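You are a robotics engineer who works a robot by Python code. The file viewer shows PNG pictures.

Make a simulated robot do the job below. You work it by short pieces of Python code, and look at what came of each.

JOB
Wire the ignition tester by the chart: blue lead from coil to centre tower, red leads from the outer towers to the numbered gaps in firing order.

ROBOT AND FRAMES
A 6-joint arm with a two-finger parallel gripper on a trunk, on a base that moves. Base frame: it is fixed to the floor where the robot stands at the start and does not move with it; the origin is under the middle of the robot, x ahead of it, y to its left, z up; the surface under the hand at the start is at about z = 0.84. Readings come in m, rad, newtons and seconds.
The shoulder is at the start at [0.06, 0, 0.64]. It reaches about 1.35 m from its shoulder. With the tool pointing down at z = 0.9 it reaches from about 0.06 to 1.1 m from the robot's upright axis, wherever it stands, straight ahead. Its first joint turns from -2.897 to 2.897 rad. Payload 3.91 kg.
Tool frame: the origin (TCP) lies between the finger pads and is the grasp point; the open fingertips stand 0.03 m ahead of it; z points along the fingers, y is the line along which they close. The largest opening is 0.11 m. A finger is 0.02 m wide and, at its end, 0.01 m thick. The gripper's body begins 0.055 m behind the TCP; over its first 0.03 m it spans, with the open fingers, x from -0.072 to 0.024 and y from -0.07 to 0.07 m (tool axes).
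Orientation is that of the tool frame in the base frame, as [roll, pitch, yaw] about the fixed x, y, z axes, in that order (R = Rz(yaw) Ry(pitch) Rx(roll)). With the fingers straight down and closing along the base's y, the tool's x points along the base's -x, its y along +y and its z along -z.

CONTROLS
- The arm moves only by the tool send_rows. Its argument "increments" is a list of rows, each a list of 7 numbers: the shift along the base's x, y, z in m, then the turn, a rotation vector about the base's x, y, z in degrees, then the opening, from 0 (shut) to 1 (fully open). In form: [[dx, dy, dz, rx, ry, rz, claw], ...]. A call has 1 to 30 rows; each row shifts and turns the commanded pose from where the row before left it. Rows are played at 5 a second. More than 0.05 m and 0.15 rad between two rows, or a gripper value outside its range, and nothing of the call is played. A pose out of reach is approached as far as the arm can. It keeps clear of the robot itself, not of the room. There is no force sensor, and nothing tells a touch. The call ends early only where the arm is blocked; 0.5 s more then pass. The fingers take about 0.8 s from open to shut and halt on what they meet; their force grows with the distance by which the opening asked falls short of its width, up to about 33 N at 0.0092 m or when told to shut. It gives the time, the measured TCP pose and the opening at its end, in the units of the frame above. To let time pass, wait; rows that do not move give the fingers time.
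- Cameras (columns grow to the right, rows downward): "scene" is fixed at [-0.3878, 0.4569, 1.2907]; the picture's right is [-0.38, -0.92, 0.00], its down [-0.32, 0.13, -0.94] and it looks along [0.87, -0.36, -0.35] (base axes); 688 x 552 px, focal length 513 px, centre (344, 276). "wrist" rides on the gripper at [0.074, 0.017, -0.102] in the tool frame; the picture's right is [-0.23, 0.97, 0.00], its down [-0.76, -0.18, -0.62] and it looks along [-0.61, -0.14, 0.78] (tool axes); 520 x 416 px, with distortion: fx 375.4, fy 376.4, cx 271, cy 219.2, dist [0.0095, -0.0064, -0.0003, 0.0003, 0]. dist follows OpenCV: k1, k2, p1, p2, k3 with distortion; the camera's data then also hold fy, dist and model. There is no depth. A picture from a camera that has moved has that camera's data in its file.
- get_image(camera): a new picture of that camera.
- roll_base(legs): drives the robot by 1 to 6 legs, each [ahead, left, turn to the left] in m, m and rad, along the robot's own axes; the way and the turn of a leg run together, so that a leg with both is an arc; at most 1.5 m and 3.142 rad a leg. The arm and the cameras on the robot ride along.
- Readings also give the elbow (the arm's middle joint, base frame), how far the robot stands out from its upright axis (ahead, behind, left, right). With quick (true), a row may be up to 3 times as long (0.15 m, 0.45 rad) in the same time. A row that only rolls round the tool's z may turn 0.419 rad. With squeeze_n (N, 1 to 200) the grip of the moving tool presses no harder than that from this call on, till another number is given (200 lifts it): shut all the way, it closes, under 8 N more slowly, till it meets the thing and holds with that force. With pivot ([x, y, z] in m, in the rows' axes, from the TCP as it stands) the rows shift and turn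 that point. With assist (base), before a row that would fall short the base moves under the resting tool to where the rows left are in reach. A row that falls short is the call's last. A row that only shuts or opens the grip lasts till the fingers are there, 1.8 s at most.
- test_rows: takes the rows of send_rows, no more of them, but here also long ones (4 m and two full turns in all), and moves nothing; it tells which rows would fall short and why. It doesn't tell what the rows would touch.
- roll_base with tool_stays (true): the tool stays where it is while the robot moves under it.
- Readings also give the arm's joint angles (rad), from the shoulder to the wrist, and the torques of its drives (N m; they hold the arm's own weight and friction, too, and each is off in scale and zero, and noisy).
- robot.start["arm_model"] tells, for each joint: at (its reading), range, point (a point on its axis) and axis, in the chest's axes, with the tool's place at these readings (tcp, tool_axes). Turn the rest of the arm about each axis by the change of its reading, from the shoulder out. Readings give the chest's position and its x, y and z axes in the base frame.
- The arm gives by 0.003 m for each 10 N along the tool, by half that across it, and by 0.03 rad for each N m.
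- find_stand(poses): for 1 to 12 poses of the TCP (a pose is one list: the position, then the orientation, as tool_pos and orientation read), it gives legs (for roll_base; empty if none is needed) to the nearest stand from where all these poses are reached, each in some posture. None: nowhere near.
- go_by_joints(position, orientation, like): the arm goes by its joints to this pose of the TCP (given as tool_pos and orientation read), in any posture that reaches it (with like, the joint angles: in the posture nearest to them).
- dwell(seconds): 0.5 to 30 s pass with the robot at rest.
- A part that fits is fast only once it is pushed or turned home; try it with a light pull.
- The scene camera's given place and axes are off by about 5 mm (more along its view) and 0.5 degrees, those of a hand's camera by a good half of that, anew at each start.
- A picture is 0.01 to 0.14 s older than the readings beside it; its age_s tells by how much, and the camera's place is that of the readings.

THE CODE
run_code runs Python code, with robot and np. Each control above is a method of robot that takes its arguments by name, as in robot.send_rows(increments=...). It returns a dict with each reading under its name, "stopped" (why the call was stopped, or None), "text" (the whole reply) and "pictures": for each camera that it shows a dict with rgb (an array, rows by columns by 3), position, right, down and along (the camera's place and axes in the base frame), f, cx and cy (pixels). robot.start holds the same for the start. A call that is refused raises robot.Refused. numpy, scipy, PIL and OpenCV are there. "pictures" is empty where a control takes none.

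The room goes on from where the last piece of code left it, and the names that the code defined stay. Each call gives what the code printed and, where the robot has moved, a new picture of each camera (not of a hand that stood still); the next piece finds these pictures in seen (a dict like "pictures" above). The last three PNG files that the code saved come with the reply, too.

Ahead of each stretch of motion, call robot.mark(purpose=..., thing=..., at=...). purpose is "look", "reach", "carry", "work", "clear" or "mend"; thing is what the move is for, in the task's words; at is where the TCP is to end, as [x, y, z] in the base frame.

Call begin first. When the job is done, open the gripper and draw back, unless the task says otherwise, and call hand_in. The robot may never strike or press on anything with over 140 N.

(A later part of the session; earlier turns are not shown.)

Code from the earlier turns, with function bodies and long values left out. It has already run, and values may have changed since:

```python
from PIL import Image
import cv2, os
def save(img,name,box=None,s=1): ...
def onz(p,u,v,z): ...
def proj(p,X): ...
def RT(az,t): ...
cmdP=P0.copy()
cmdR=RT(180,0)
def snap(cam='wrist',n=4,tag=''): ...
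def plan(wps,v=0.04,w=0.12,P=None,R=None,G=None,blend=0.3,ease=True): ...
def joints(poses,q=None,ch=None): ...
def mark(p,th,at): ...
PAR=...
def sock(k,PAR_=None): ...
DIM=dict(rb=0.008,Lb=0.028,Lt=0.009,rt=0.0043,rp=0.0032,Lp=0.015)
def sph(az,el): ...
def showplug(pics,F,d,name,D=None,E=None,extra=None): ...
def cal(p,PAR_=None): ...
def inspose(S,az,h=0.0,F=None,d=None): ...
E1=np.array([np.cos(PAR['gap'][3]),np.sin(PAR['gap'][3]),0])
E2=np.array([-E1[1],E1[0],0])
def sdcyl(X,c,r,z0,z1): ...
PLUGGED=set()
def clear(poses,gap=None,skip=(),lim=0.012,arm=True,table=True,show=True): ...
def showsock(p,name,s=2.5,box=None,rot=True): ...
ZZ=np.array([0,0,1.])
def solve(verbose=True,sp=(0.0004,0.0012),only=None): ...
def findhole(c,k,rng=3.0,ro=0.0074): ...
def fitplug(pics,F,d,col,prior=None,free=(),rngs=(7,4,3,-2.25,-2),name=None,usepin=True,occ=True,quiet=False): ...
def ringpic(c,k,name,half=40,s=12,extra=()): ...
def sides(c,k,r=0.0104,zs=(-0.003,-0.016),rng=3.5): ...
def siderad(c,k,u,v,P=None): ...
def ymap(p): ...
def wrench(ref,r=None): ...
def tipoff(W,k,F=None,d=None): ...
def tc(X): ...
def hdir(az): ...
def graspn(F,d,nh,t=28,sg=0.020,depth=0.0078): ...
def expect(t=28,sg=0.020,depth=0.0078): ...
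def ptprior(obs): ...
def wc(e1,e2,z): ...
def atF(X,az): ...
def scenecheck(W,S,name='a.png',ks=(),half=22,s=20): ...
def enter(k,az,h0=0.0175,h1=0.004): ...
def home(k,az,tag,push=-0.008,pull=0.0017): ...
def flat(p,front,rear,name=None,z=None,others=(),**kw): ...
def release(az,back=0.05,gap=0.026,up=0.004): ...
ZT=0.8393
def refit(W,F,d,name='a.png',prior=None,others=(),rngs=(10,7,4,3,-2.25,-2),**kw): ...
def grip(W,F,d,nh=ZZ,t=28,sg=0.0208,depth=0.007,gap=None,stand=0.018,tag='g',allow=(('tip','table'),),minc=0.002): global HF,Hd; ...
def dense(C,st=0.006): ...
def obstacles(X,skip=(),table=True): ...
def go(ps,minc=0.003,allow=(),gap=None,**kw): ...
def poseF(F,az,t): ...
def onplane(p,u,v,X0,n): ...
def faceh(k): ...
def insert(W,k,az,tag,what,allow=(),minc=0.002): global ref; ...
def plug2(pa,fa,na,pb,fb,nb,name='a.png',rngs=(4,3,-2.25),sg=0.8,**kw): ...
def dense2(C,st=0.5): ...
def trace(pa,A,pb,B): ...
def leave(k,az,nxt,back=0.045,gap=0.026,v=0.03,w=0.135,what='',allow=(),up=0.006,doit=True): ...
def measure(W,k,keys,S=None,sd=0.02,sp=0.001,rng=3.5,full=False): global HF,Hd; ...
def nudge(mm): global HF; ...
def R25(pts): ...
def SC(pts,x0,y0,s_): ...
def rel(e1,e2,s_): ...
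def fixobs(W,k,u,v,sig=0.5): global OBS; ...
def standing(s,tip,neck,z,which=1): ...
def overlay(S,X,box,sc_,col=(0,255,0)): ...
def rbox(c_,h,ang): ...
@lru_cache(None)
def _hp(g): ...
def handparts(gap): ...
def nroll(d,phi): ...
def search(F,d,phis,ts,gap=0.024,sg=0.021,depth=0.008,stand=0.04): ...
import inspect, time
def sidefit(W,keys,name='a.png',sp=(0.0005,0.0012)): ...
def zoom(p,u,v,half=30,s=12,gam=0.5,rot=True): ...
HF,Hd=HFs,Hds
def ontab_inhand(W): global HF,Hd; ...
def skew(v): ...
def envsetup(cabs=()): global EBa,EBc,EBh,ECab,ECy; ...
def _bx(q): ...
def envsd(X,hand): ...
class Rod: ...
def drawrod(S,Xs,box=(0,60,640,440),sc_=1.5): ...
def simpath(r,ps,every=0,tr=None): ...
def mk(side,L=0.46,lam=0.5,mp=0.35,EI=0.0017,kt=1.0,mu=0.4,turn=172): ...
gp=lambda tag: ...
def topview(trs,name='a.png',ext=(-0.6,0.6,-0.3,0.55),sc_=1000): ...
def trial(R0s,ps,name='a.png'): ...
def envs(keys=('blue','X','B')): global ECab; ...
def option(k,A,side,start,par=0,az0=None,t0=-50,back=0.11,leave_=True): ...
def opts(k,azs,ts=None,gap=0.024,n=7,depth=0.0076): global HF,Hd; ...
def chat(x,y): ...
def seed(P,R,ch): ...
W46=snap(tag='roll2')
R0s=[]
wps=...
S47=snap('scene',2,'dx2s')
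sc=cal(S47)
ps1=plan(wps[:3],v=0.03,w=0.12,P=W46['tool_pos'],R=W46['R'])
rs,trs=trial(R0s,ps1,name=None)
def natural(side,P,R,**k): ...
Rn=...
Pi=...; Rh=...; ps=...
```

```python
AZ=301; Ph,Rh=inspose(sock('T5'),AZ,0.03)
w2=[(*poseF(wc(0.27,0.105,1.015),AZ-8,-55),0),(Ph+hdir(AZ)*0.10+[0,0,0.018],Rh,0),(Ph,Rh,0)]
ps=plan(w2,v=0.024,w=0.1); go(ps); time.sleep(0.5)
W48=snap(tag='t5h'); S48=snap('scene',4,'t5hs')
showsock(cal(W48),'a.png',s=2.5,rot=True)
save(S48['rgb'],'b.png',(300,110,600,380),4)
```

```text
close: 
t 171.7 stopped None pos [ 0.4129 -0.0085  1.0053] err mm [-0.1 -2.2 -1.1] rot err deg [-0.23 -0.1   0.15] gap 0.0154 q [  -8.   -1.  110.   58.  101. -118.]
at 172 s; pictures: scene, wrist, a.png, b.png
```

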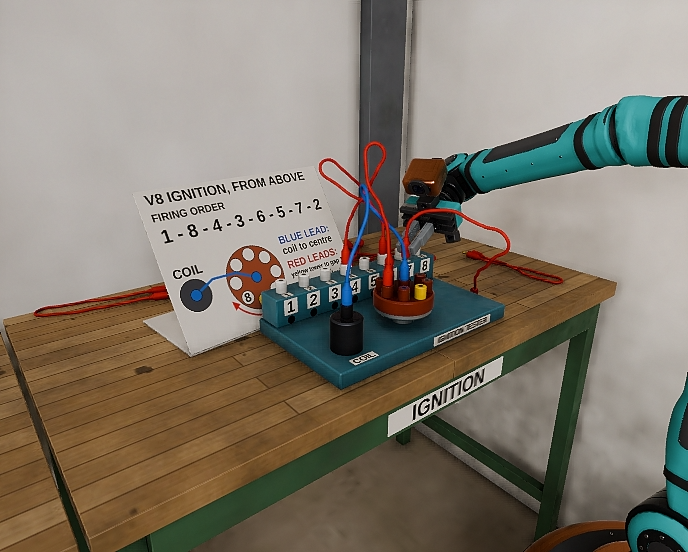

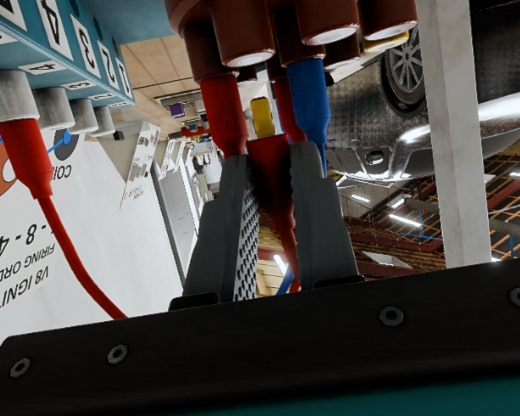

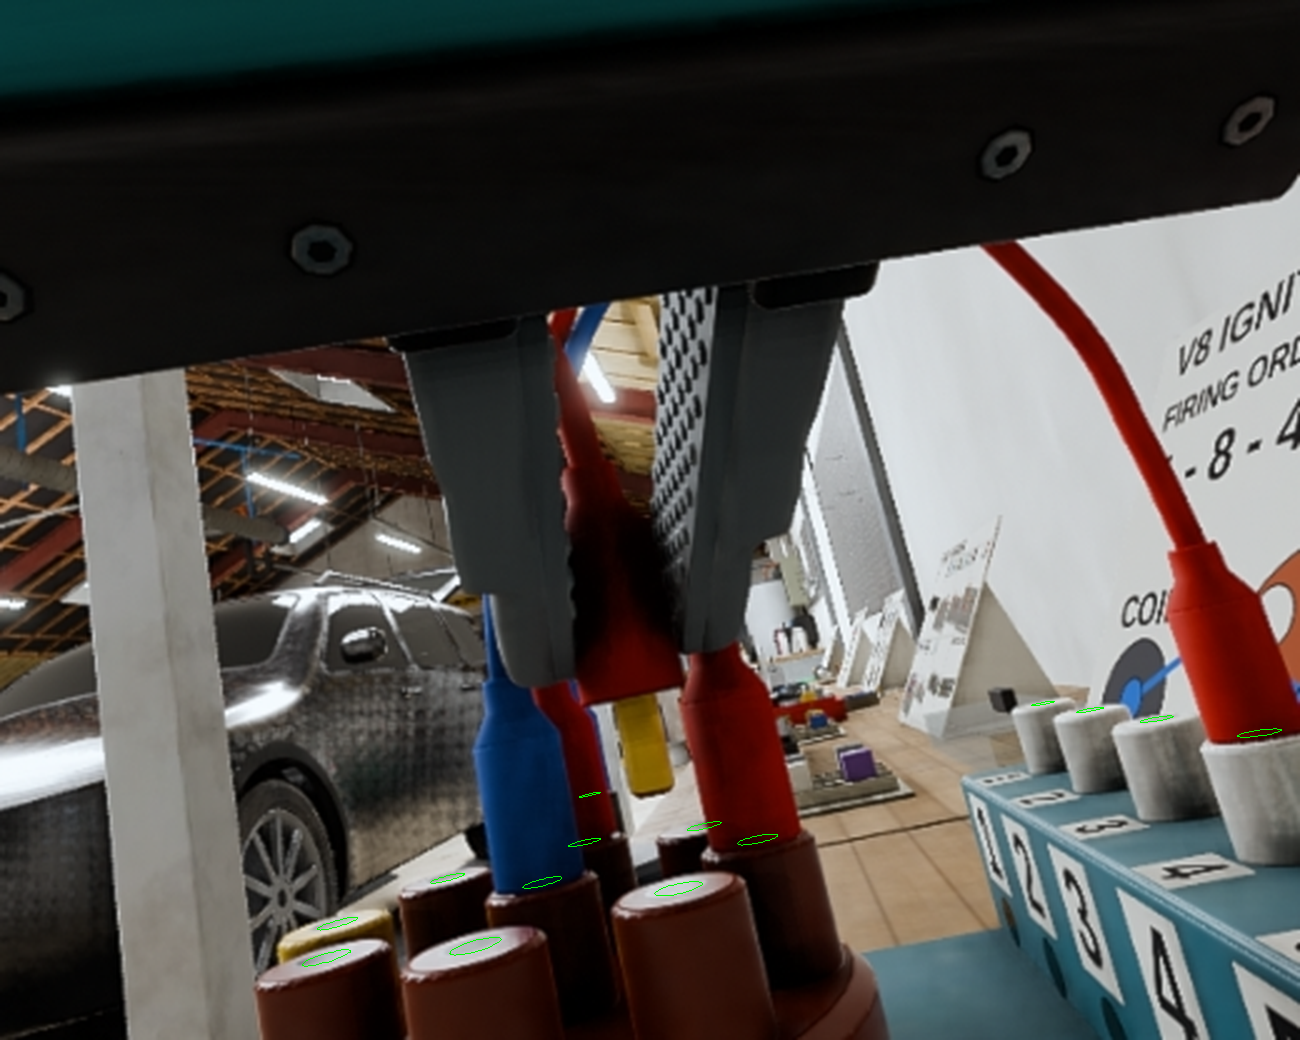

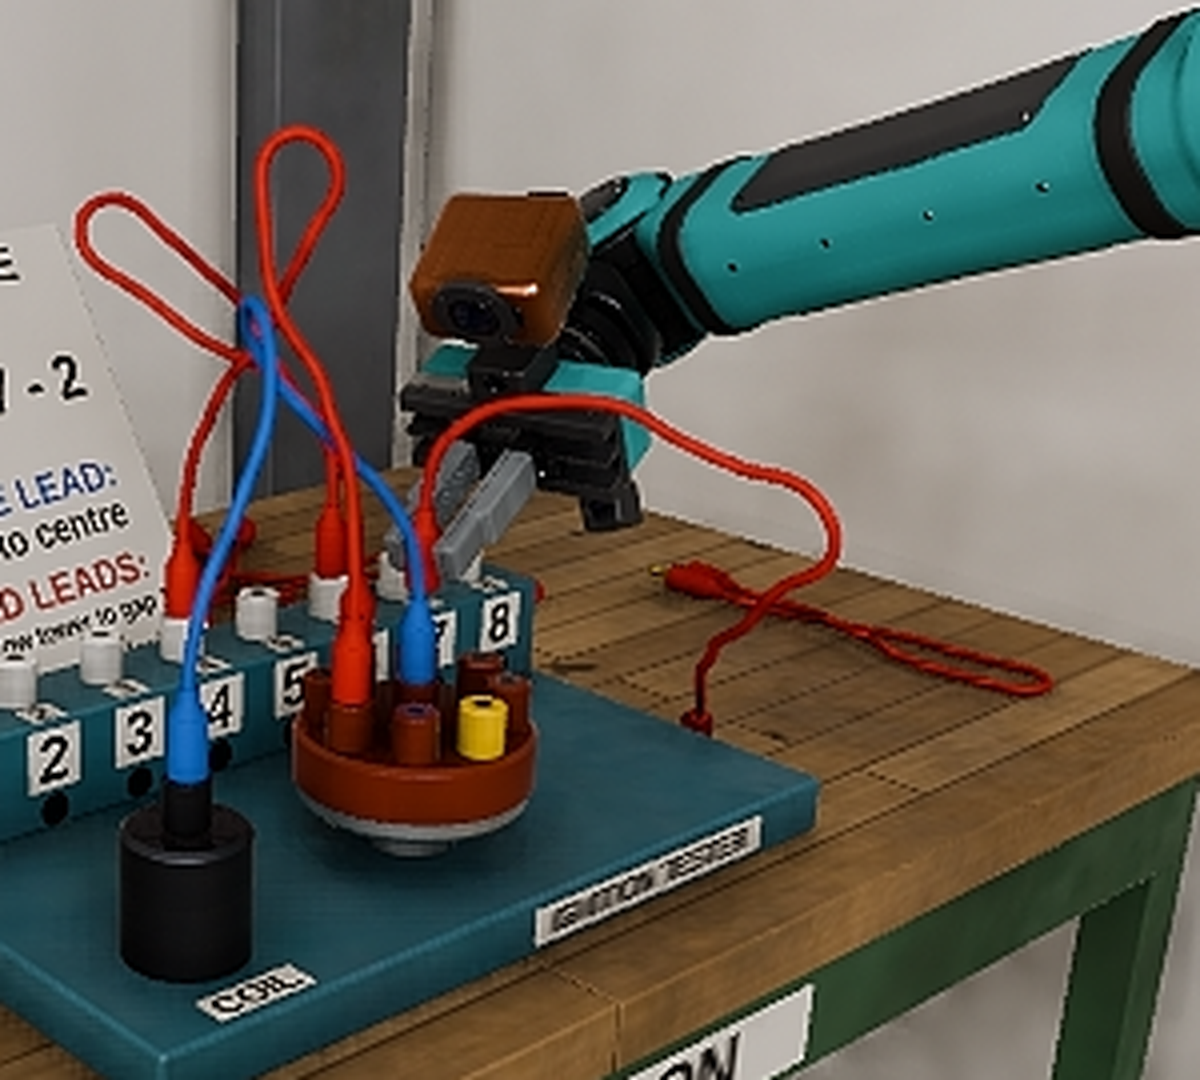

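```python
sidefit(W48,['T5','T6','T7'])
print('prior',HF,Hd)
measure(W48,'T5',['T5','T6','T7','T0','G3'],None,sd=0.02,sp=0.0015,rng=2.5)
```

```text
T5 [(np.float64(1.39), 15, np.float64(0.1)), (np.float64(-0.46), 16, np.float64(0.21))]; T6 [(np.float64(1.6), 9, np.float64(0.21)), (np.float64(-0.42), 3, np.float64(0.06))]; T7 [(np.float64(0.76), 8, np.float64(0.49)), (np.float64(0.53), 13, np.float64(0.23))]; 
before [0.83 0.87 0.04]
after [ 0.07  0.26 -0.38] [-0.0003  0.0001 -0.0003  0.0001  0.     -0.    ] radii [np.float64(10.59), np.float64(10.6), np.float64(10.65)]
prior [ 0.0127 -0.      0.0326] [ 0.902  -0.0023  0.4318]
T5 [1.5 0. ] 0.46; T6 [-3.1 -2.9] 0.71; T7 [-3.1 -1.8] 0.76; T0 [ 2.  -0.5] 0.40; G3 [-2.1  0.2] 0.48; 
wrist t5h T5(-3.9,-0.9) T6(0.8,1.7) T7(1.2,0.6) T0(-3.7,-0.5) G3(0.2,-0.2)
c_t5h [0.0004 0.0003 0.0002 0.0004 0.0001 0.002 ] +- [0.2 0.2 0.3 1.1 1.  1.1]
plug F [0.4006 0.0118 0.9806] d [-0.0077 -0.0152 -0.9999] az -116.8 el -89.0 n 122 rms 0.31 {}
in hand F [0.0132 0.0001 0.0319] d [0.9044 0.0094 0.4265] angle 25.2 tip [0.0267 0.0003 0.0382]
T5 tip - hole mm [-0.1 -2.7 14.8] face z 29.7 axis [-0.008 -0.015 -1.   ]
at 172 s; pictures: a.png, b.png
```

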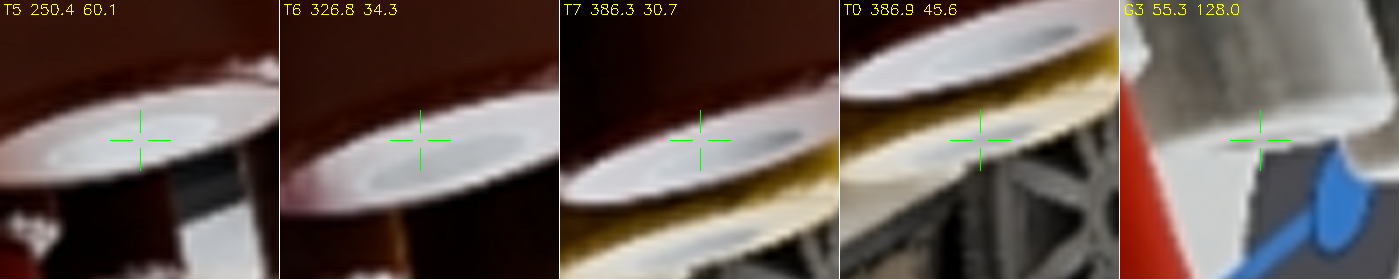

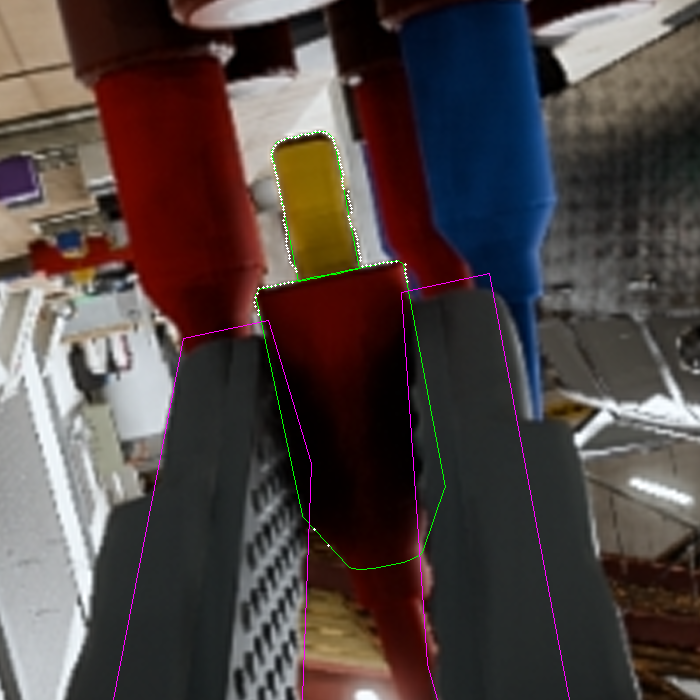

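```python
fixobs(W48,'T5',249.4,60.2,0.4); fixobs(W48,'T6',330.7,37.2,0.4); fixobs(W48,'T7',390.3,32.3,0.6); fixobs(W48,'T0',None,None); fixobs(W48,'G3',None,None)
PAR['c_t5h']=np.zeros(6); solve(1,only=['c_t5h']); nudge(-0.55); print(HF); tipoff(W48,'T5')
W49=insert(W48,'T5',AZ,'t5s','red plug into the back-right tower',allow=[('tip','T5')])
```

```text
wrist t5h T5(-0.0,-0.1) T6(-0.1,-0.0) T7(-0.1,0.1)
c_t5h [-0.0004 -0.0001  0.0001  0.     -0.0005 -0.0002] +- [0.2 0.2 0.3 1.1 1.2 1.2]
[0.013  0.0001 0.0324]
T5 tip - hole mm [ 0.5 -1.8 14.2] face z 29.1 axis [-0.006 -0.014 -1.   ]
sync [ 0.5 -1.2 -0.6] [-0.18 -0.06  0.07]
close: tip-T5 8.0@7, tip-plugT4 9.0@7, tip-T6 9.1@7
t 173.6 stopped None pos [ 0.4122 -0.0065  0.9823] err mm [-0.5 -0.3  1.8] rot err deg [ 0.5   0.16 -0.07] gap 0.0154 q [  -8.   -0.  112.   58.   99. -121.]
force [1.9 1.7 7.2] face mm 6.1
t 174.7 stopped None pos [ 0.412  -0.0061  0.9758] err mm [-0.7  0.1  7.3] rot err deg [1.09 0.42 0.01] gap 0.0154 q [  -8.    0.  113.   58.   99. -121.]
force [ 1.1  5.  28.6]
T5 tip - hole mm [ -0.9   0.5 -14.3] face z 0.6 axis [-0.007  0.018 -1.   ]
t 175.6 stopped None pos [ 0.4126 -0.0063  0.9767] err mm [-0.1 -0.1 -1.5] rot err deg [-0.2  -0.11 -0.05] gap 0.0154 q [  -8.   -0.  113.   58.   99. -121.]
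force [ 2.4 -0.7 -4.9]
T5 tip - hole mm [ -0.4  -0.2 -14.6] face z 0.3 axis [ 0.001 -0.003 -1.   ]
at 176 s; pictures: scene, wrist, b.png
```

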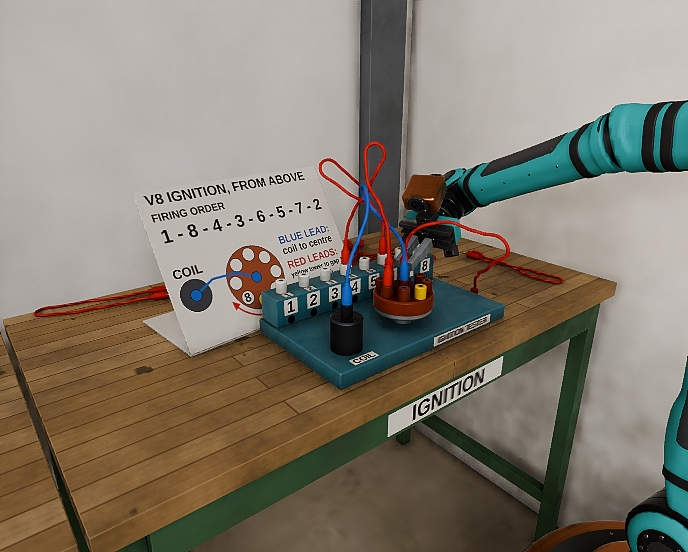

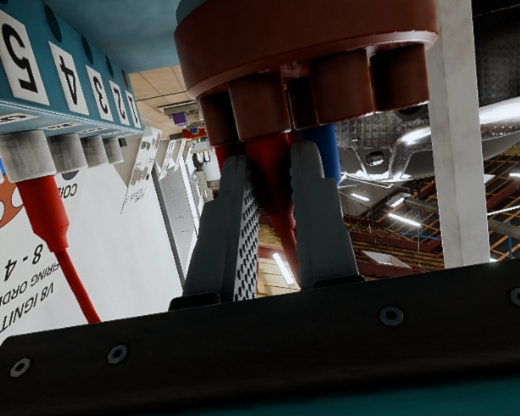

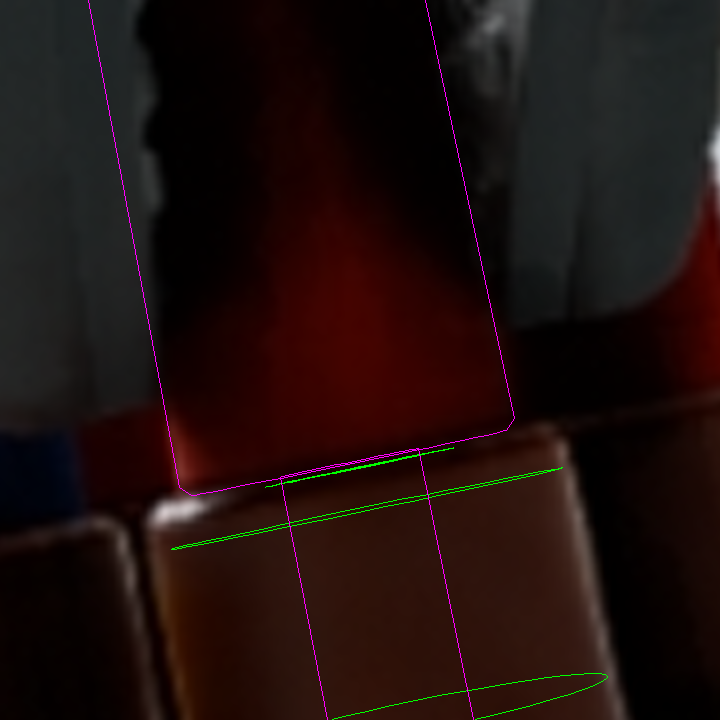

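```python
PLUGGED.add('T5')
S49=snap('scene',8,'t5ss'); sc=cal(S49)
save(S49['rgb'],'a.png',(445,255,515,315),14)
for z in(0.855,0.865,0.875,0.885): print(z,tc(onz(sc,474,288,z)))
```

```text
0.855 [ 0.258  0.036 -0.096]
0.865 [ 0.238  0.021 -0.086]
0.875 [ 0.218  0.006 -0.076]
0.885 [ 0.197 -0.009 -0.066]
at 176 s; pictures: a.png
```

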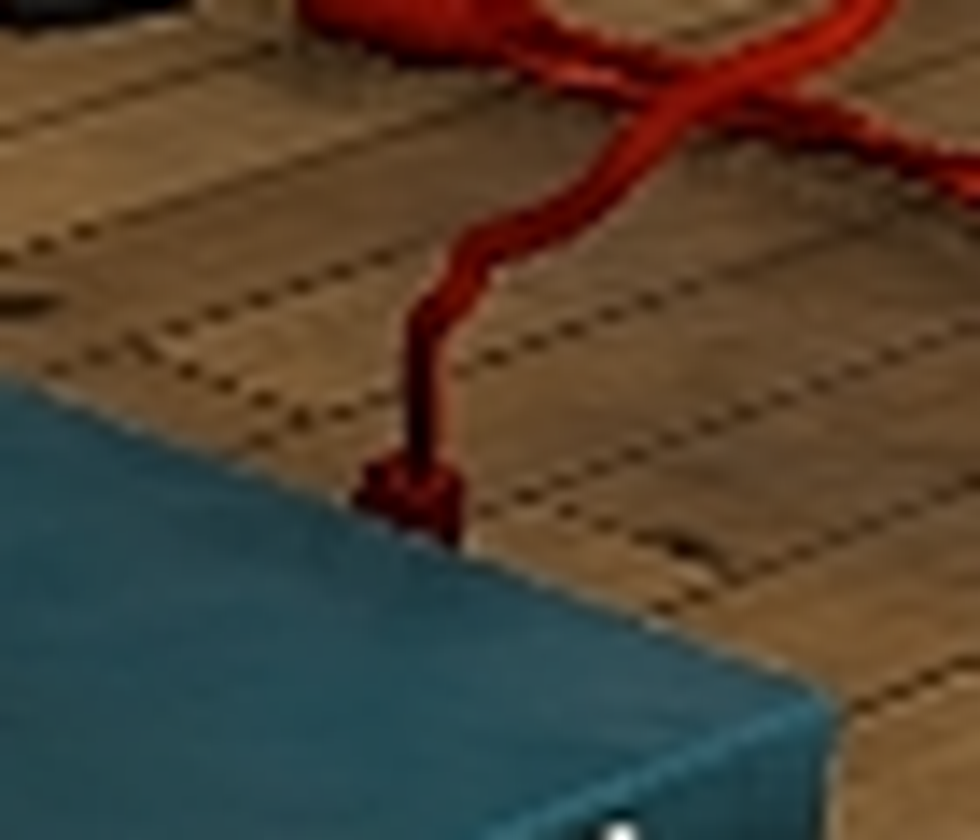

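```python
def sphd(az,el): return sph(np.radians(az),np.radians(el)) if abs(np.linalg.norm(sph(np.pi/2,0)-[0,1,0]))<1e-6 else sph(az,el)
d5=sphd(327,-35); Bn=onz(sc,475,289.3,0.873); F5=Bn+d5*0.0392; print(tc(F5),d5)
Pg,Rg,n=graspn(F5,d5,ZZ,30,0.021,0.0078); g=0.03/0.11
Rm=RT(305,-35)
nxt=[(wc(0.20,0.06,1.02),Rm,g),(Pg+n*0.08,Rg,g)]
ps=leave('T5',AZ,nxt,back=0.045,gap=0.026,v=0.03,w=0.12)
print(len(ps)); b=clear(ps,lim=0.02); print(np.degrees(joints(ps)).round(0)[::2])
mark('clear','red plug in the back-right tower',ps[4][0])
go(ps[:5],allow=[('tip','plugT5'),('tip','T5')])
mark('reach','free plug of the lead in the back-right tower',Pg)
go(ps[5:]); time.sleep(0.3)
W50=snap(tag='d2l'); S50=snap('scene',4,'d2ls')
save(S50['rgb'],'b.png',(300,110,600,380),4)
```

```text
[ 0.242  0.024 -0.1  ] [ 0.687  -0.4461 -0.5736]
15
close: tip-plugT5 -1.2@0, tip-T6 4.4@1, tip-T5 4.5@0, tip-plugT4 8.9@1, finger-plugT5 9.5@0, tip-T4 16.6@1, finger-T6 17.8@1, tip-plugC 19.3@1
[[  -8.    0.  113.   58.   99. -121.]
 [  -7.    1.  112.   57.  100. -122.]
 [  -4.    2.  110.   56.  103. -122.]
 [  -2.    1.  105.   44.  102. -123.]
 [  -1.    1.  100.   32.  101. -124.]
 [  -1.    0.  100.   21.   97. -131.]
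 [  -2.   -1.  103.   12.   90. -139.]
 [  -2.   -3.  106.    3.   81. -145.]]
close: tip-plugT5 -1.2@0, tip-T6 4.4@1, tip-T5 4.5@0, tip-plugT4 8.9@1, finger-plugT5 9.5@0
t 177.4 stopped None pos [ 0.4336 -0.043   0.9826] err mm [-2.3  1.8 -0.4] rot err deg [ 0.28 -0.24 -0.14] gap 0.0255 q [  -4.    1.  110.   56.  103. -123.]
close: 
t 179.9 stopped None pos [ 0.4851 -0.2127  0.9501] err mm [-0.8 -1.  -0.1] rot err deg [0.02 0.31 0.13] gap 0.0291 q [  -3.   -3.  106.    3.   81. -145.]
at 180 s; pictures: scene, wrist, b.png
```

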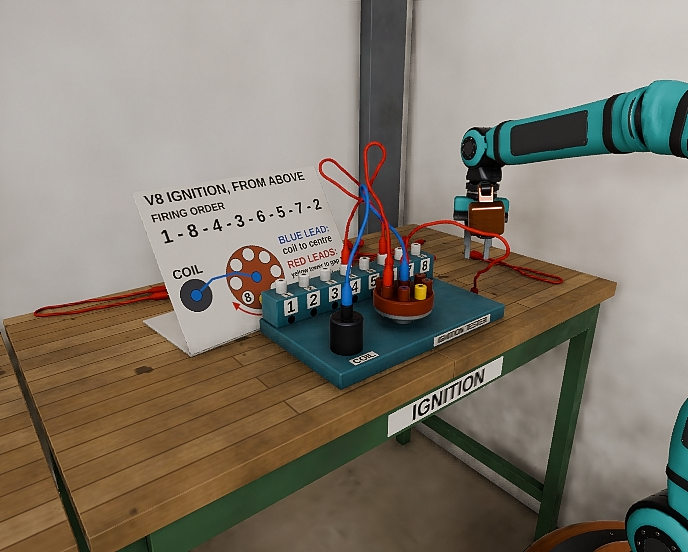

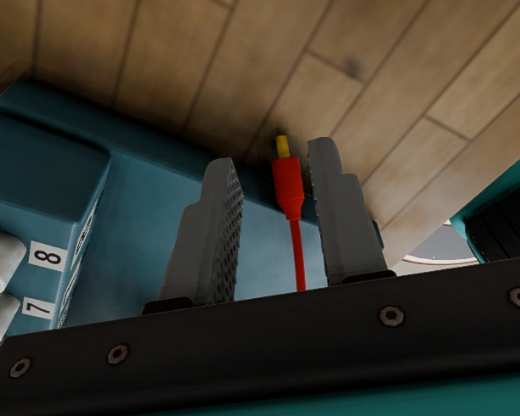

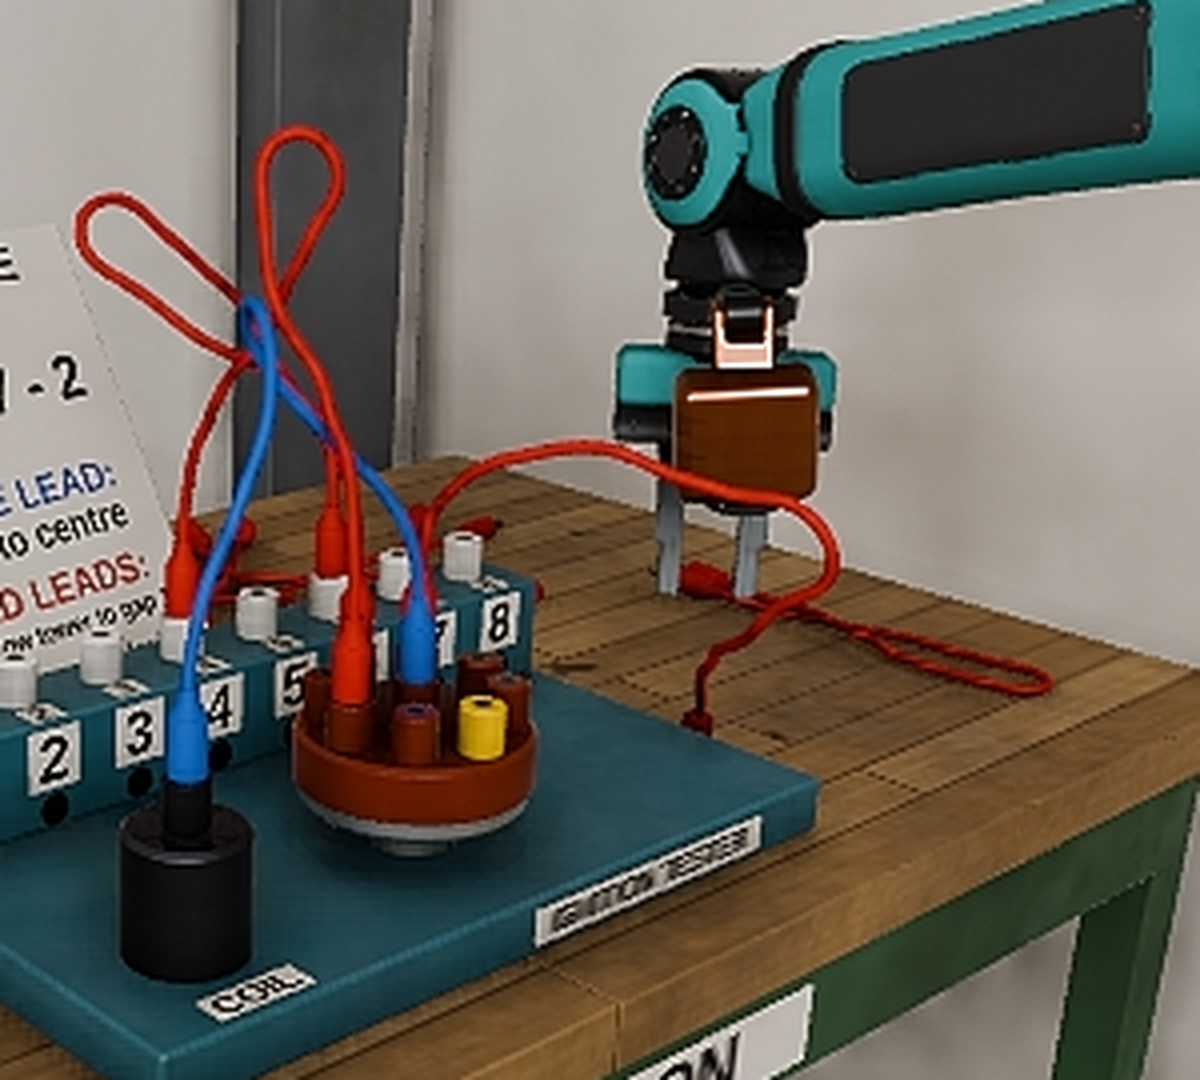

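```python
def tipprior(z=None,s=0.001):
    z=ZT if z is None else z
    return lambda F,d:[((F+d*DIM['Lp'])[2]-(z+0.0035*np.sqrt(1-d[2]**2)))/s]
def both(*fs): return lambda F,d:sum([list(f(F,d)) for f in fs],[])
F6,d6=refit(W50,F5,d5,prior=both(tipprior(),ptprior([(cal(S50),0.0392,475,289.3,1.0)])),rngs=(12,7,4,3,-2.25,-2))
print(tc(F6)); showplug([cal(W50),cal(S50)],F6,d6,'a.png')
search(F6,d6,[-20,-10,0,10],[28,33],gap=0.026,depth=0.0085)
```

```text
plug F [ 0.4457 -0.1853  0.8519] d [ 0.59   -0.4186 -0.6904] az -35.4 el -43.7 n 142 rms 0.19 {}
[ 0.233  0.017 -0.099]
t 28 phi -20 n az -8 el 43 [  -9.    1.  110.   -3.   91. -147.] tip-base -6, finger-base 0, tip-table 10, body-bar 12
t 28 phi -10 n az -21 el 45 [  -6.   -1.  112.    3.   86. -145.] tip-base -6, finger-base 6, tip-table 13
t 28 phi 0 n az -35 el 46 [  -3.   -3.  114.   10.   82. -144.] tip-base -5, finger-base 11, tip-table 16
t 28 phi 10 n az -50 el 45 [  -0.   -5.  116.   17.   77. -143.] tip-base -4, tip-table 13, finger-base 16
t 33 phi -20 n az -8 el 43 [ -10.   -0.  111.   -5.   87. -146.] tip-base -7, finger-base 2, tip-table 11, body-bar 18
t 33 phi -10 n az -21 el 45 [  -7.   -2.  113.    1.   83. -144.] tip-base -6, finger-base 7, tip-table 14
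t 33 phi 0 n az -35 el 46 [  -5.   -4.  115.    7.   78. -142.] tip-base -5, finger-base 12, tip-table 17
t 33 phi 10 n az -50 el 45 [  -2.   -6.  117.   13.   73. -141.] tip-base -4, tip-table 14, finger-base 16
at 180 s; pictures: a.png
```

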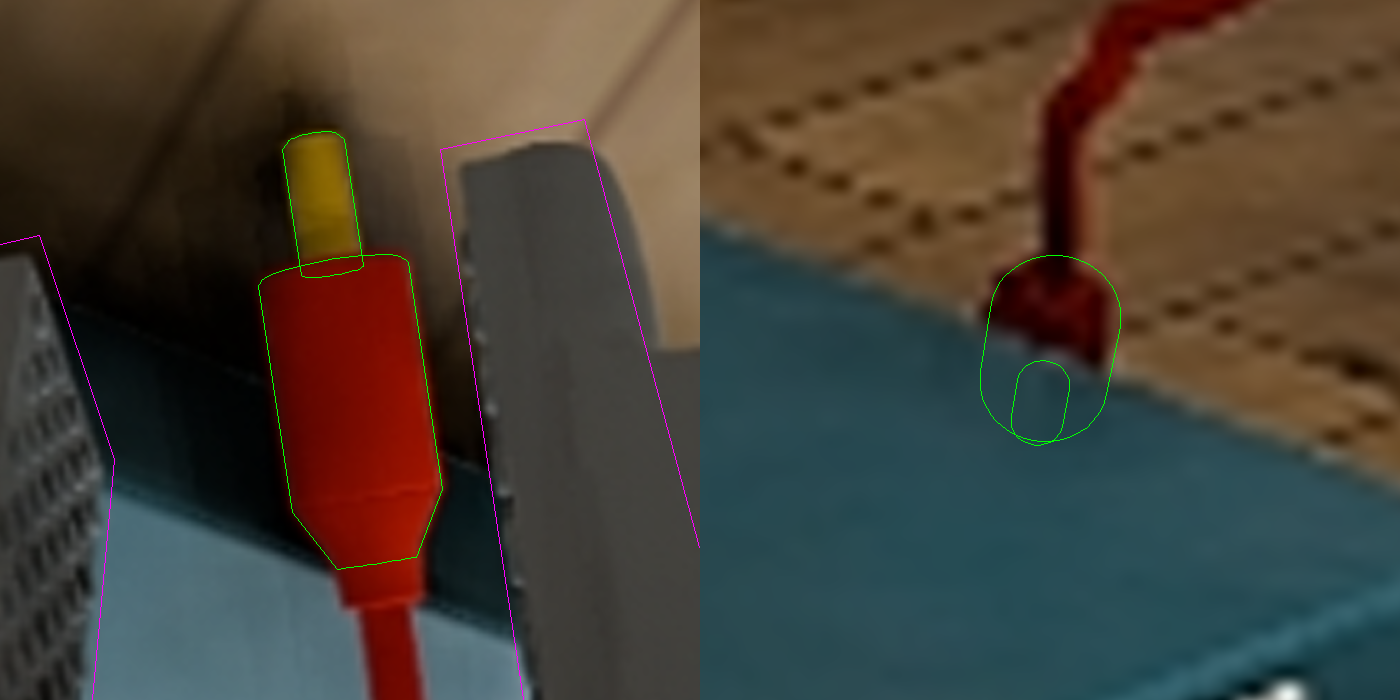

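```python
c=cal(W50); im=cv2.resize(W50['rgb'],None,fx=2.5,fy=2.5,interpolation=cv2.INTER_CUBIC); im=(255*(im/255.)**0.6).astype(np.uint8)
cb=np.array([0.4096,0.0452,0.855])
for z,col in((0.871,(0,255,0)),(ZT,(255,255,0))):
    X=np.array([cb*[1,1,0]+[0,0,z]+E1*0.206+E2*e for e in np.linspace(-0.122,0.122,20)])
    cv2.polylines(im,[np.round((proj(c,X)+0.5)*2.5).astype(np.int32)],False,col,1)
Image.fromarray(im[:800]).save('a.png')
search(F6,d6,[20,30,40,50],[28,34],gap=0.023,depth=0.0075)
```

```text
t 28 phi 20 n az -63 el 43 [   3.   -7.  119.   24.   72. -143.] tip-base -0, tip-table 11
t 28 phi 30 n az -75 el 39 [   5.   -9.  122.   31.   67. -144.] tip-base 2, tip-table 8
t 28 phi 40 n az -86 el 34 [   7.  -11.  126.   40.   62. -146.] tip-base 5, tip-table 6
t 28 phi 50 n az -95 el 28 [   9.  -14.  129.   49.   57. -148.] tip-table 4, tip-base 7, finger-base 19, finger-table 19
t 34 phi 20 n az -63 el 43 [   1.   -9.  120.   20.   67. -140.] tip-base -0, tip-table 13, finger-base 20
t 34 phi 30 n az -75 el 39 [   3.  -11.  123.   27.   62. -140.] tip-base 2, tip-table 10
t 34 phi 40 n az -86 el 34 [   5.  -13.  126.   35.   57. -141.] tip-base 5, tip-table 8, finger-base 19
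t 34 phi 50 n az -95 el 28 [   7.  -15.  130.   44.   51. -143.] tip-table 6, tip-base 7, finger-base 16
at 180 s; pictures: a.png
```

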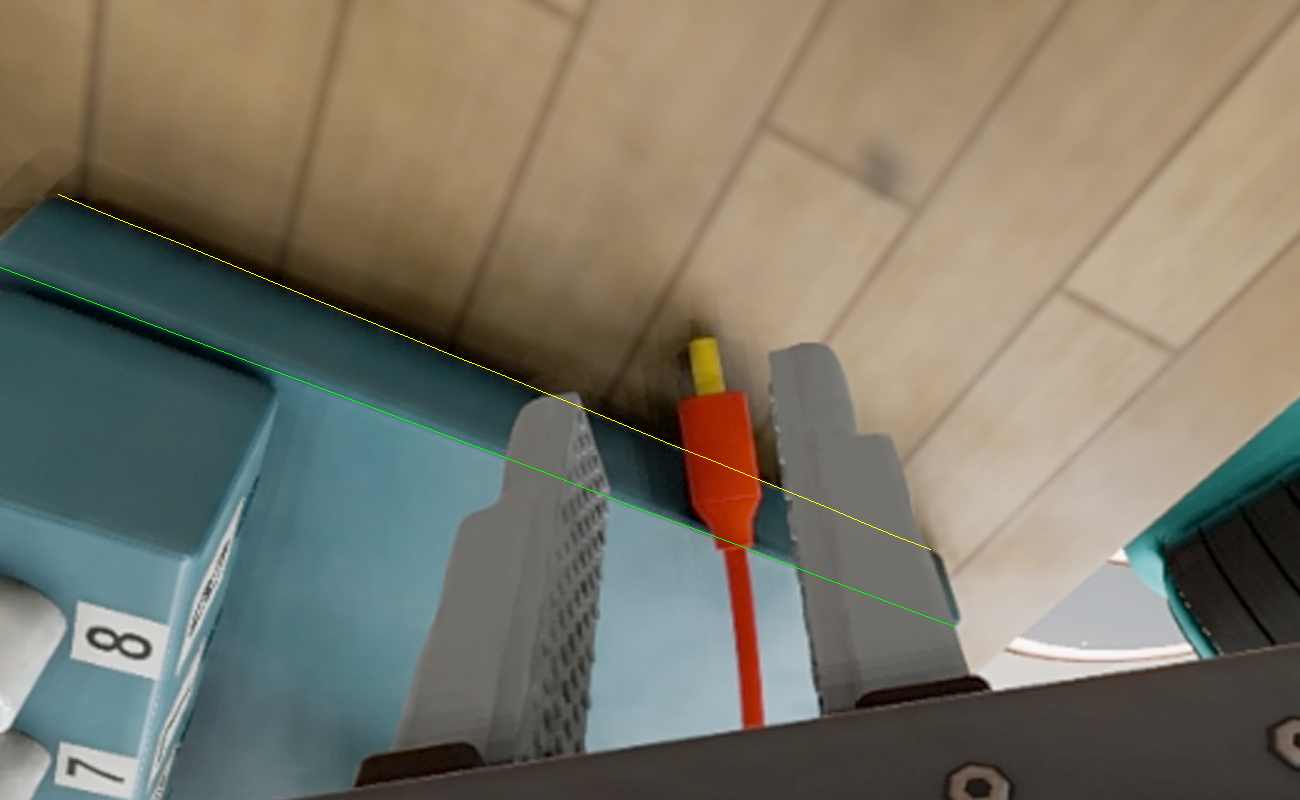

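```python
T_,PHI=33,40
Pg,Rg,n=graspn(F6,d6,nroll(d6,PHI),T_,0.0208,0.008); g=0.025/0.11
mark('reach','free plug of the lead in the back-right tower',Pg)
go(plan([(Pg+n*0.028,Rg,g)],v=0.02,w=0.1)); time.sleep(0.3)
W51=snap(tag='d2p'); S51=snap('scene',4,'d2ps')
F7,d7=refit(W51,F6,d6,prior=both(tipprior(),lambda F,d:[(d[2]-d6[2])/0.05]),rngs=(12,7,4,3,-2.25,-2)); print(F7-F6)
save(S51['rgb'],'b.png',(380,160,580,340),4)
```

```text
close: 
t 182.2 stopped None pos [ 0.4308 -0.2158  0.8988] err mm [-1.  -0.8 -0.6] rot err deg [ 0.28 -0.1   0.04] gap 0.0258 q [   9.  -13.  125.   36.   61. -144.]
plug F [ 0.4461 -0.1853  0.8526] d [ 0.6038 -0.2325 -0.7625] az -21.1 el -49.7 n 167 rms 0.19 {}
[0.0004 0.     0.0007]
at 182 s; pictures: scene, wrist, a.png, b.png
```

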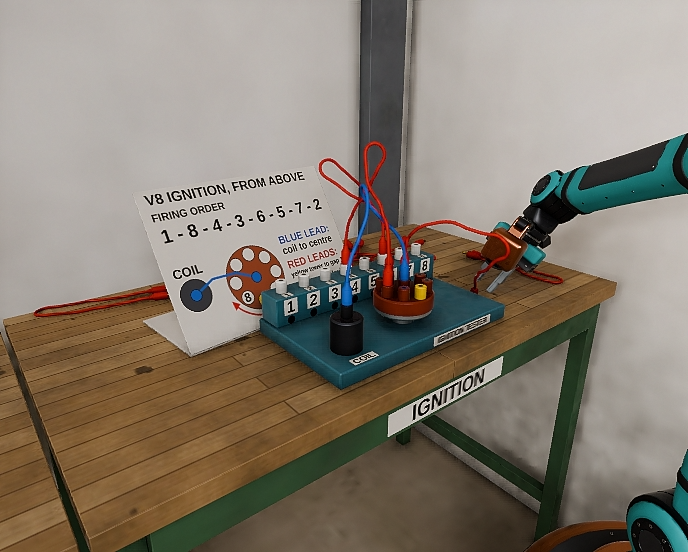

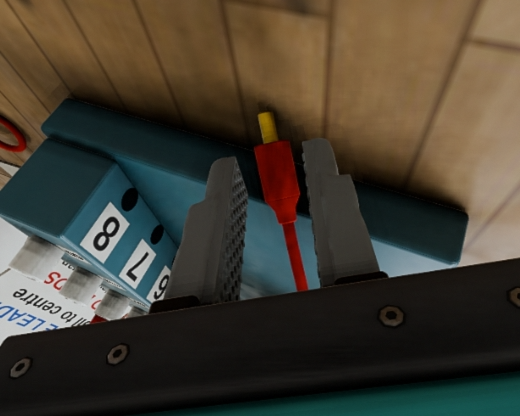

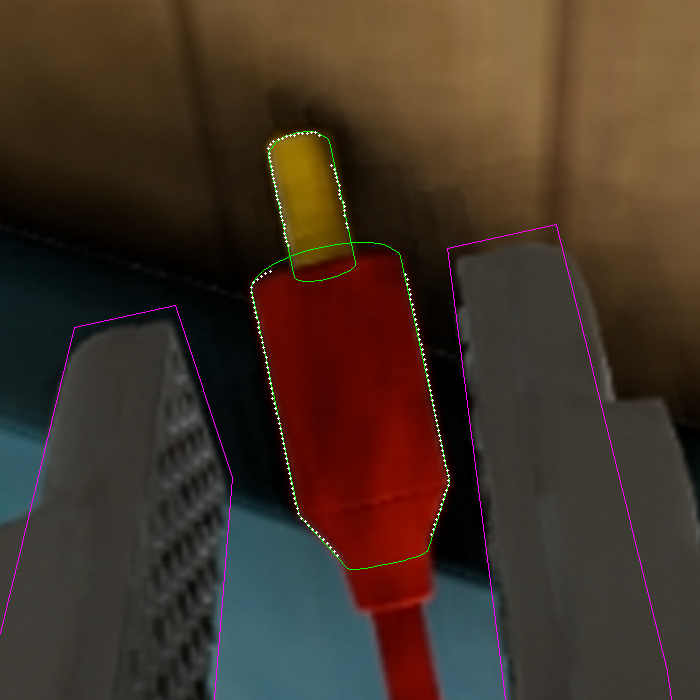

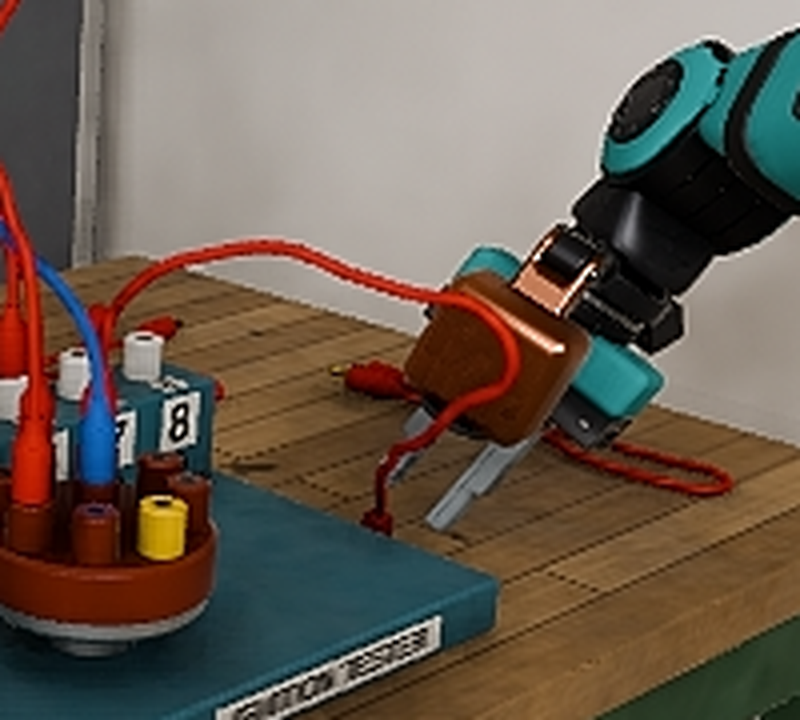

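```python
F7,d7=refit(W51,F6,d6,prior=tipprior(s=0.0015),others=(W50,),rngs=(3,-2.25,-2)); print(F7-F6, tc(F7))
search(F7,d7,[35,40,45],[33],gap=0.025,depth=0.0085)
```

```text
plug F [ 0.446  -0.1856  0.8527] d [ 0.6071 -0.4267 -0.6704] az -35.1 el -42.1 n 323 rms 0.24 {}
[ 0.0004 -0.0003  0.0008] [ 0.233  0.017 -0.098]
t 33 phi 35 n az -81 el 37 [   4.  -12.  125.   31.   59. -141.] tip-base 2, tip-table 8, finger-base 20
t 33 phi 40 n az -86 el 35 [   5.  -13.  126.   35.   56. -142.] tip-base 4, tip-table 7, finger-base 19
t 33 phi 45 n az -91 el 32 [   6.  -14.  128.   40.   54. -143.] tip-base 6, tip-table 6, finger-base 18
at 182 s; pictures: a.png
```

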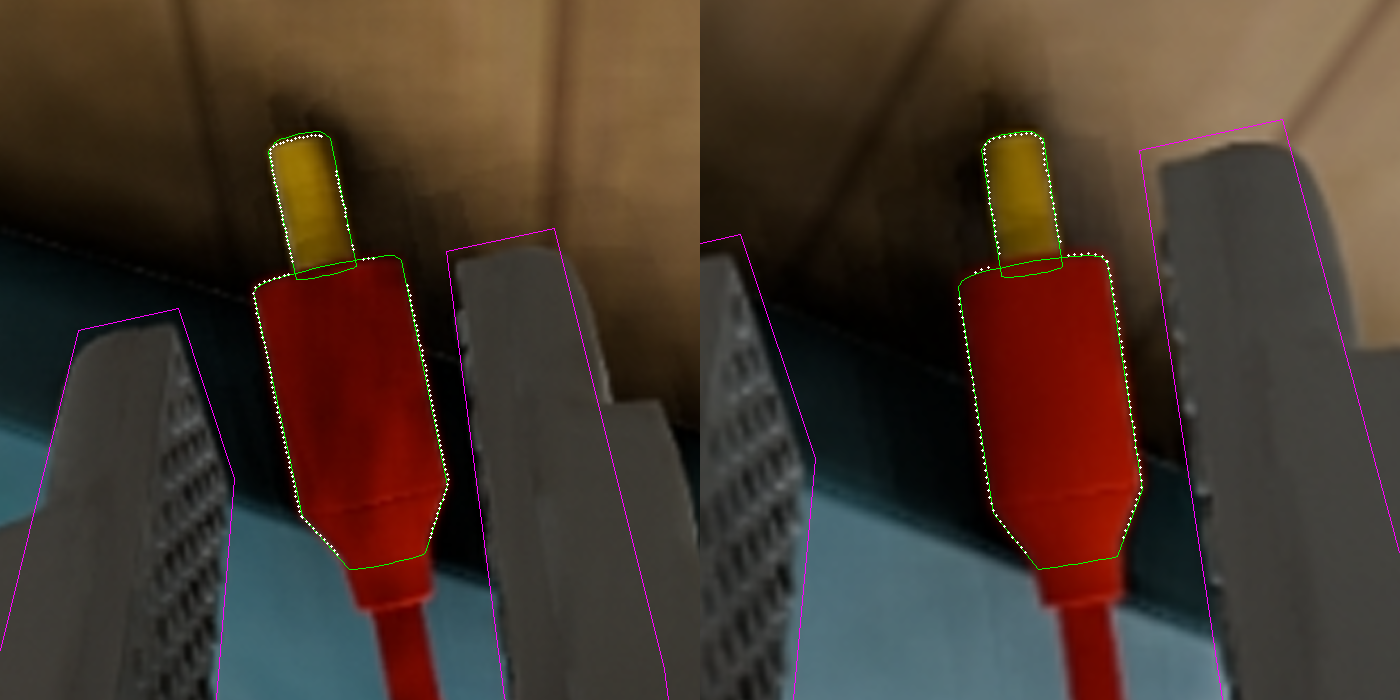

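```python
W52=grip(W51,F7,d7,nh=nroll(d7,41),t=33,sg=0.0206,depth=0.0086,stand=0.015,tag='d2g')
S52=snap('scene',4,'d2gs'); save(S52['rgb'],'a.png',(380,160,580,340),4)
```

```text
sync [-1.1 -0.9 -0.2] [ 0.26 -0.16  0.1 ]
close: tip-base 4.4@3, tip-table 6.3@3
t 183.9 stopped None pos [ 0.4272 -0.1907  0.883 ] err mm [-2.5  0.7 -0.8] rot err deg [-0.15  0.32 -0.17] gap 0.0157 q [   5.  -14.  127.   36.   56. -142.]
force [-0.7 -0.9  0.5]
expect [0.012  0.     0.0335]
plug F [ 0.4444 -0.1848  0.852 ] d [ 0.6004 -0.4141 -0.6841] az -34.6 el -43.2 n 96 rms 0.18 {}
in hand F [ 0.0119 -0.0002  0.0342] d [0.8278 0.0006 0.5611] angle 34.1 tip [ 0.0243 -0.0002  0.0426]
at 184 s; pictures: scene, wrist, b.png, a.png
```

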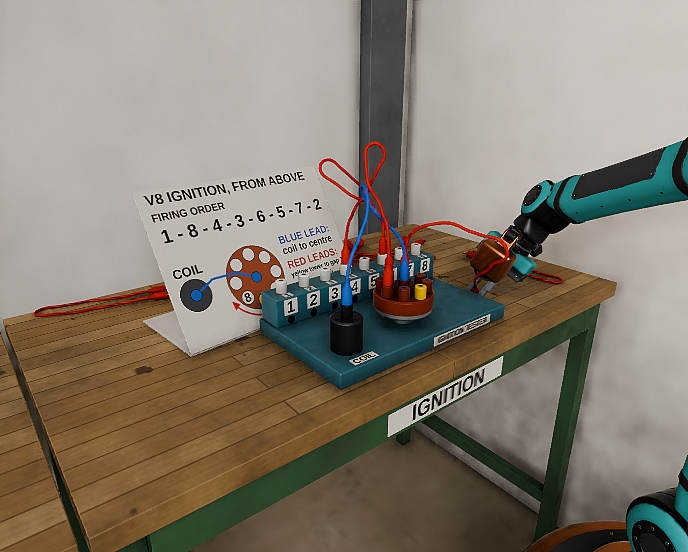

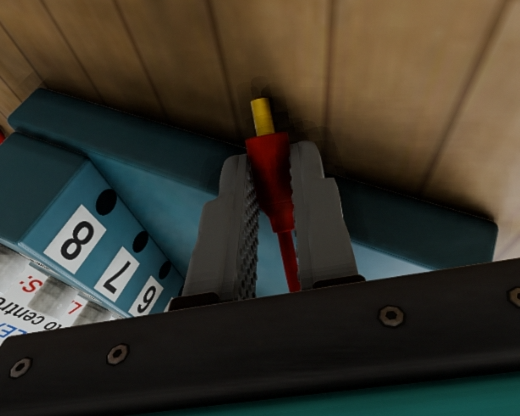

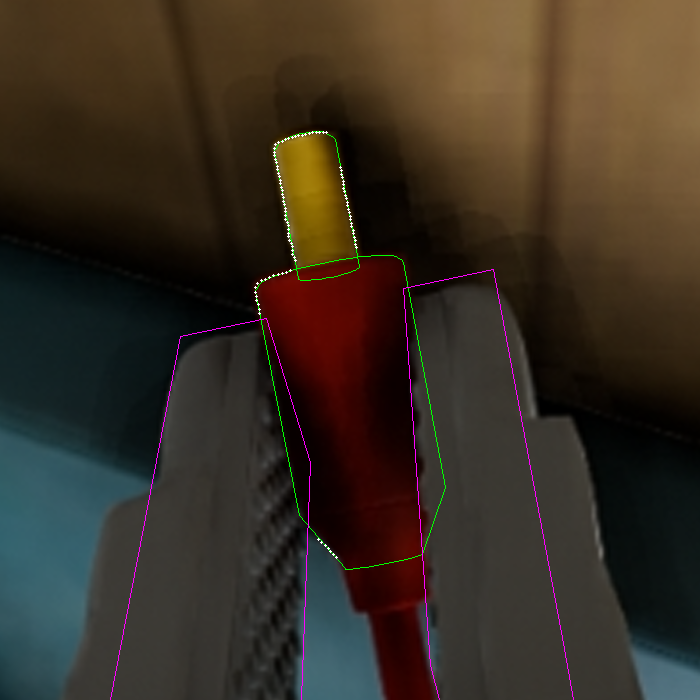

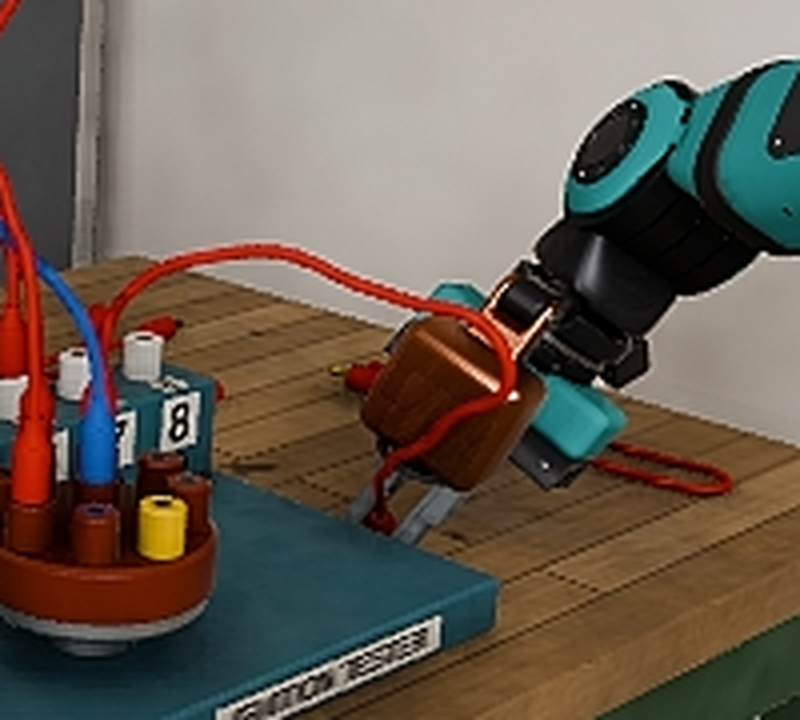

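```python
opts('G5',[234,236,238,240],gap=0.022)
AZ=237; Ph,Rh=inspose(sock('G5'),AZ,0.03); tI=np.degrees(np.arctan2(Hd[2],Hd[0]))-90
wps=[(cmdP+nroll(d7,41)*0.02+[0,0,0.015],cmdR,0),(*poseF(wc(0.215,0.015,0.965),270,-40),0),(*poseF(wc(0.135,0.04,1.0),AZ+3,tI),0),(Ph+hdir(AZ)*0.05+[0,0,0.008],Rh,0),(Ph,Rh,0)]
ps=plan(wps,v=0.025,w=0.11); print(len(ps)); clear(ps,lim=0.02); print(np.degrees(joints(ps)).round(0)[::3])
```

```text
G5 None 234 [-17. -10. 120.  58.  36. -75.] body-plugT5 -0, finger-plugG6 4, orange-~X 8, finger-~X 8, body-~X 11, tip-plugG6 11, body-plugT4 17
G5 None 236 [-17. -10. 119.  59.  38. -78.] body-plugT5 3, finger-plugG6 3, finger-~X 7, orange-~X 8, tip-plugG6 11, body-~X 13, tip-~X 19
G5 None 238 [-16.  -9. 119.  60.  40. -80.] finger-plugG6 2, body-plugT5 6, finger-~X 7, orange-~X 8, tip-plugG6 10, body-~X 15, tip-~X 18
G5 None 240 [-15.  -9. 119.  60.  42. -81.] finger-plugG6 1, finger-~X 6, orange-~X 7, body-plugT5 8, tip-plugG6 10, body-~X 17, tip-~X 18
21
close: finger-~X 7.0@20, finger-plugG6 9.8@19, tip-base 13.1@0, tip-~X 14.5@19, tip-plugG6 15.7@18, body-~X 16.7@20, body-plugT5 18.3@20, tip-table 18.9@0
[[   6.  -14.  126.   36.   57. -142.]
 [   7.  -12.  120.   35.   68. -129.]
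 [   8.  -10.  114.   37.   80. -112.]
 [   7.  -11.  114.   45.   80.  -99.]
 [   3.  -16.  119.   54.   66.  -88.]
 [  -5.  -17.  120.   57.   52.  -80.]
 [ -13.  -13.  118.   56.   43.  -75.]]
at 184 s; pictures: none, as the robot has not moved
```

```python
mark('carry','red lead from the back-right tower to gap 5',inspose(sock('G5'),AZ,0)[0])
go(ps); time.sleep(0.3)
W53=snap(tag='g5h2'); S53=snap('scene',6,'g5h2s')
print('prior',HF,Hd)
measure(W53,'G5',['G5','G3','G2'],S53,sd=0.02,sp=0.002,rng=3)
save(S53['rgb'],'d.png',(280,110,540,340),4)
```

```text
close: finger-~X 7.0@20, finger-plugG6 9.8@19
t 188.6 stopped None pos [0.4912 0.0328 1.0065] err mm [-2.5  1.7 -0.7] rot err deg [ 0.08 -0.07  0.08] gap 0.0156 q [-17. -11. 117.  56.  40. -74.]
prior [ 0.0119 -0.0002  0.0342] [0.8278 0.0006 0.5611]
G5 [1.7 0.4] 0.01; G3 [0.8 0.3] 0.03; G2 [0.5 0.5] 0.05; 
wrist g5h2 G5(-0.2,0.0) G3(0.0,0.1) G2(0.1,-0.1)
c_g5h2 [-0.0005  0.     -0.0003  0.0003  0.     -0.0003] +- [0.2 0.2 0.3 1.  1.  1. ]
plug F [0.5015 0.0483 0.978 ] d [ 0.0041 -0.0158 -0.9999] az -75.5 el -89.1 n 126 rms 0.32 {}
in hand F [0.0135 0.0002 0.0315] d [ 0.835  -0.0109  0.5501] angle 33.4 tip [0.0259 0.0001 0.0397]
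G5 tip - hole mm [-4.1 -1.  15. ] face z 29.9 axis [ 0.004 -0.016 -1.   ]
at 189 s; pictures: scene, wrist, b.png, c.png, d.png
```

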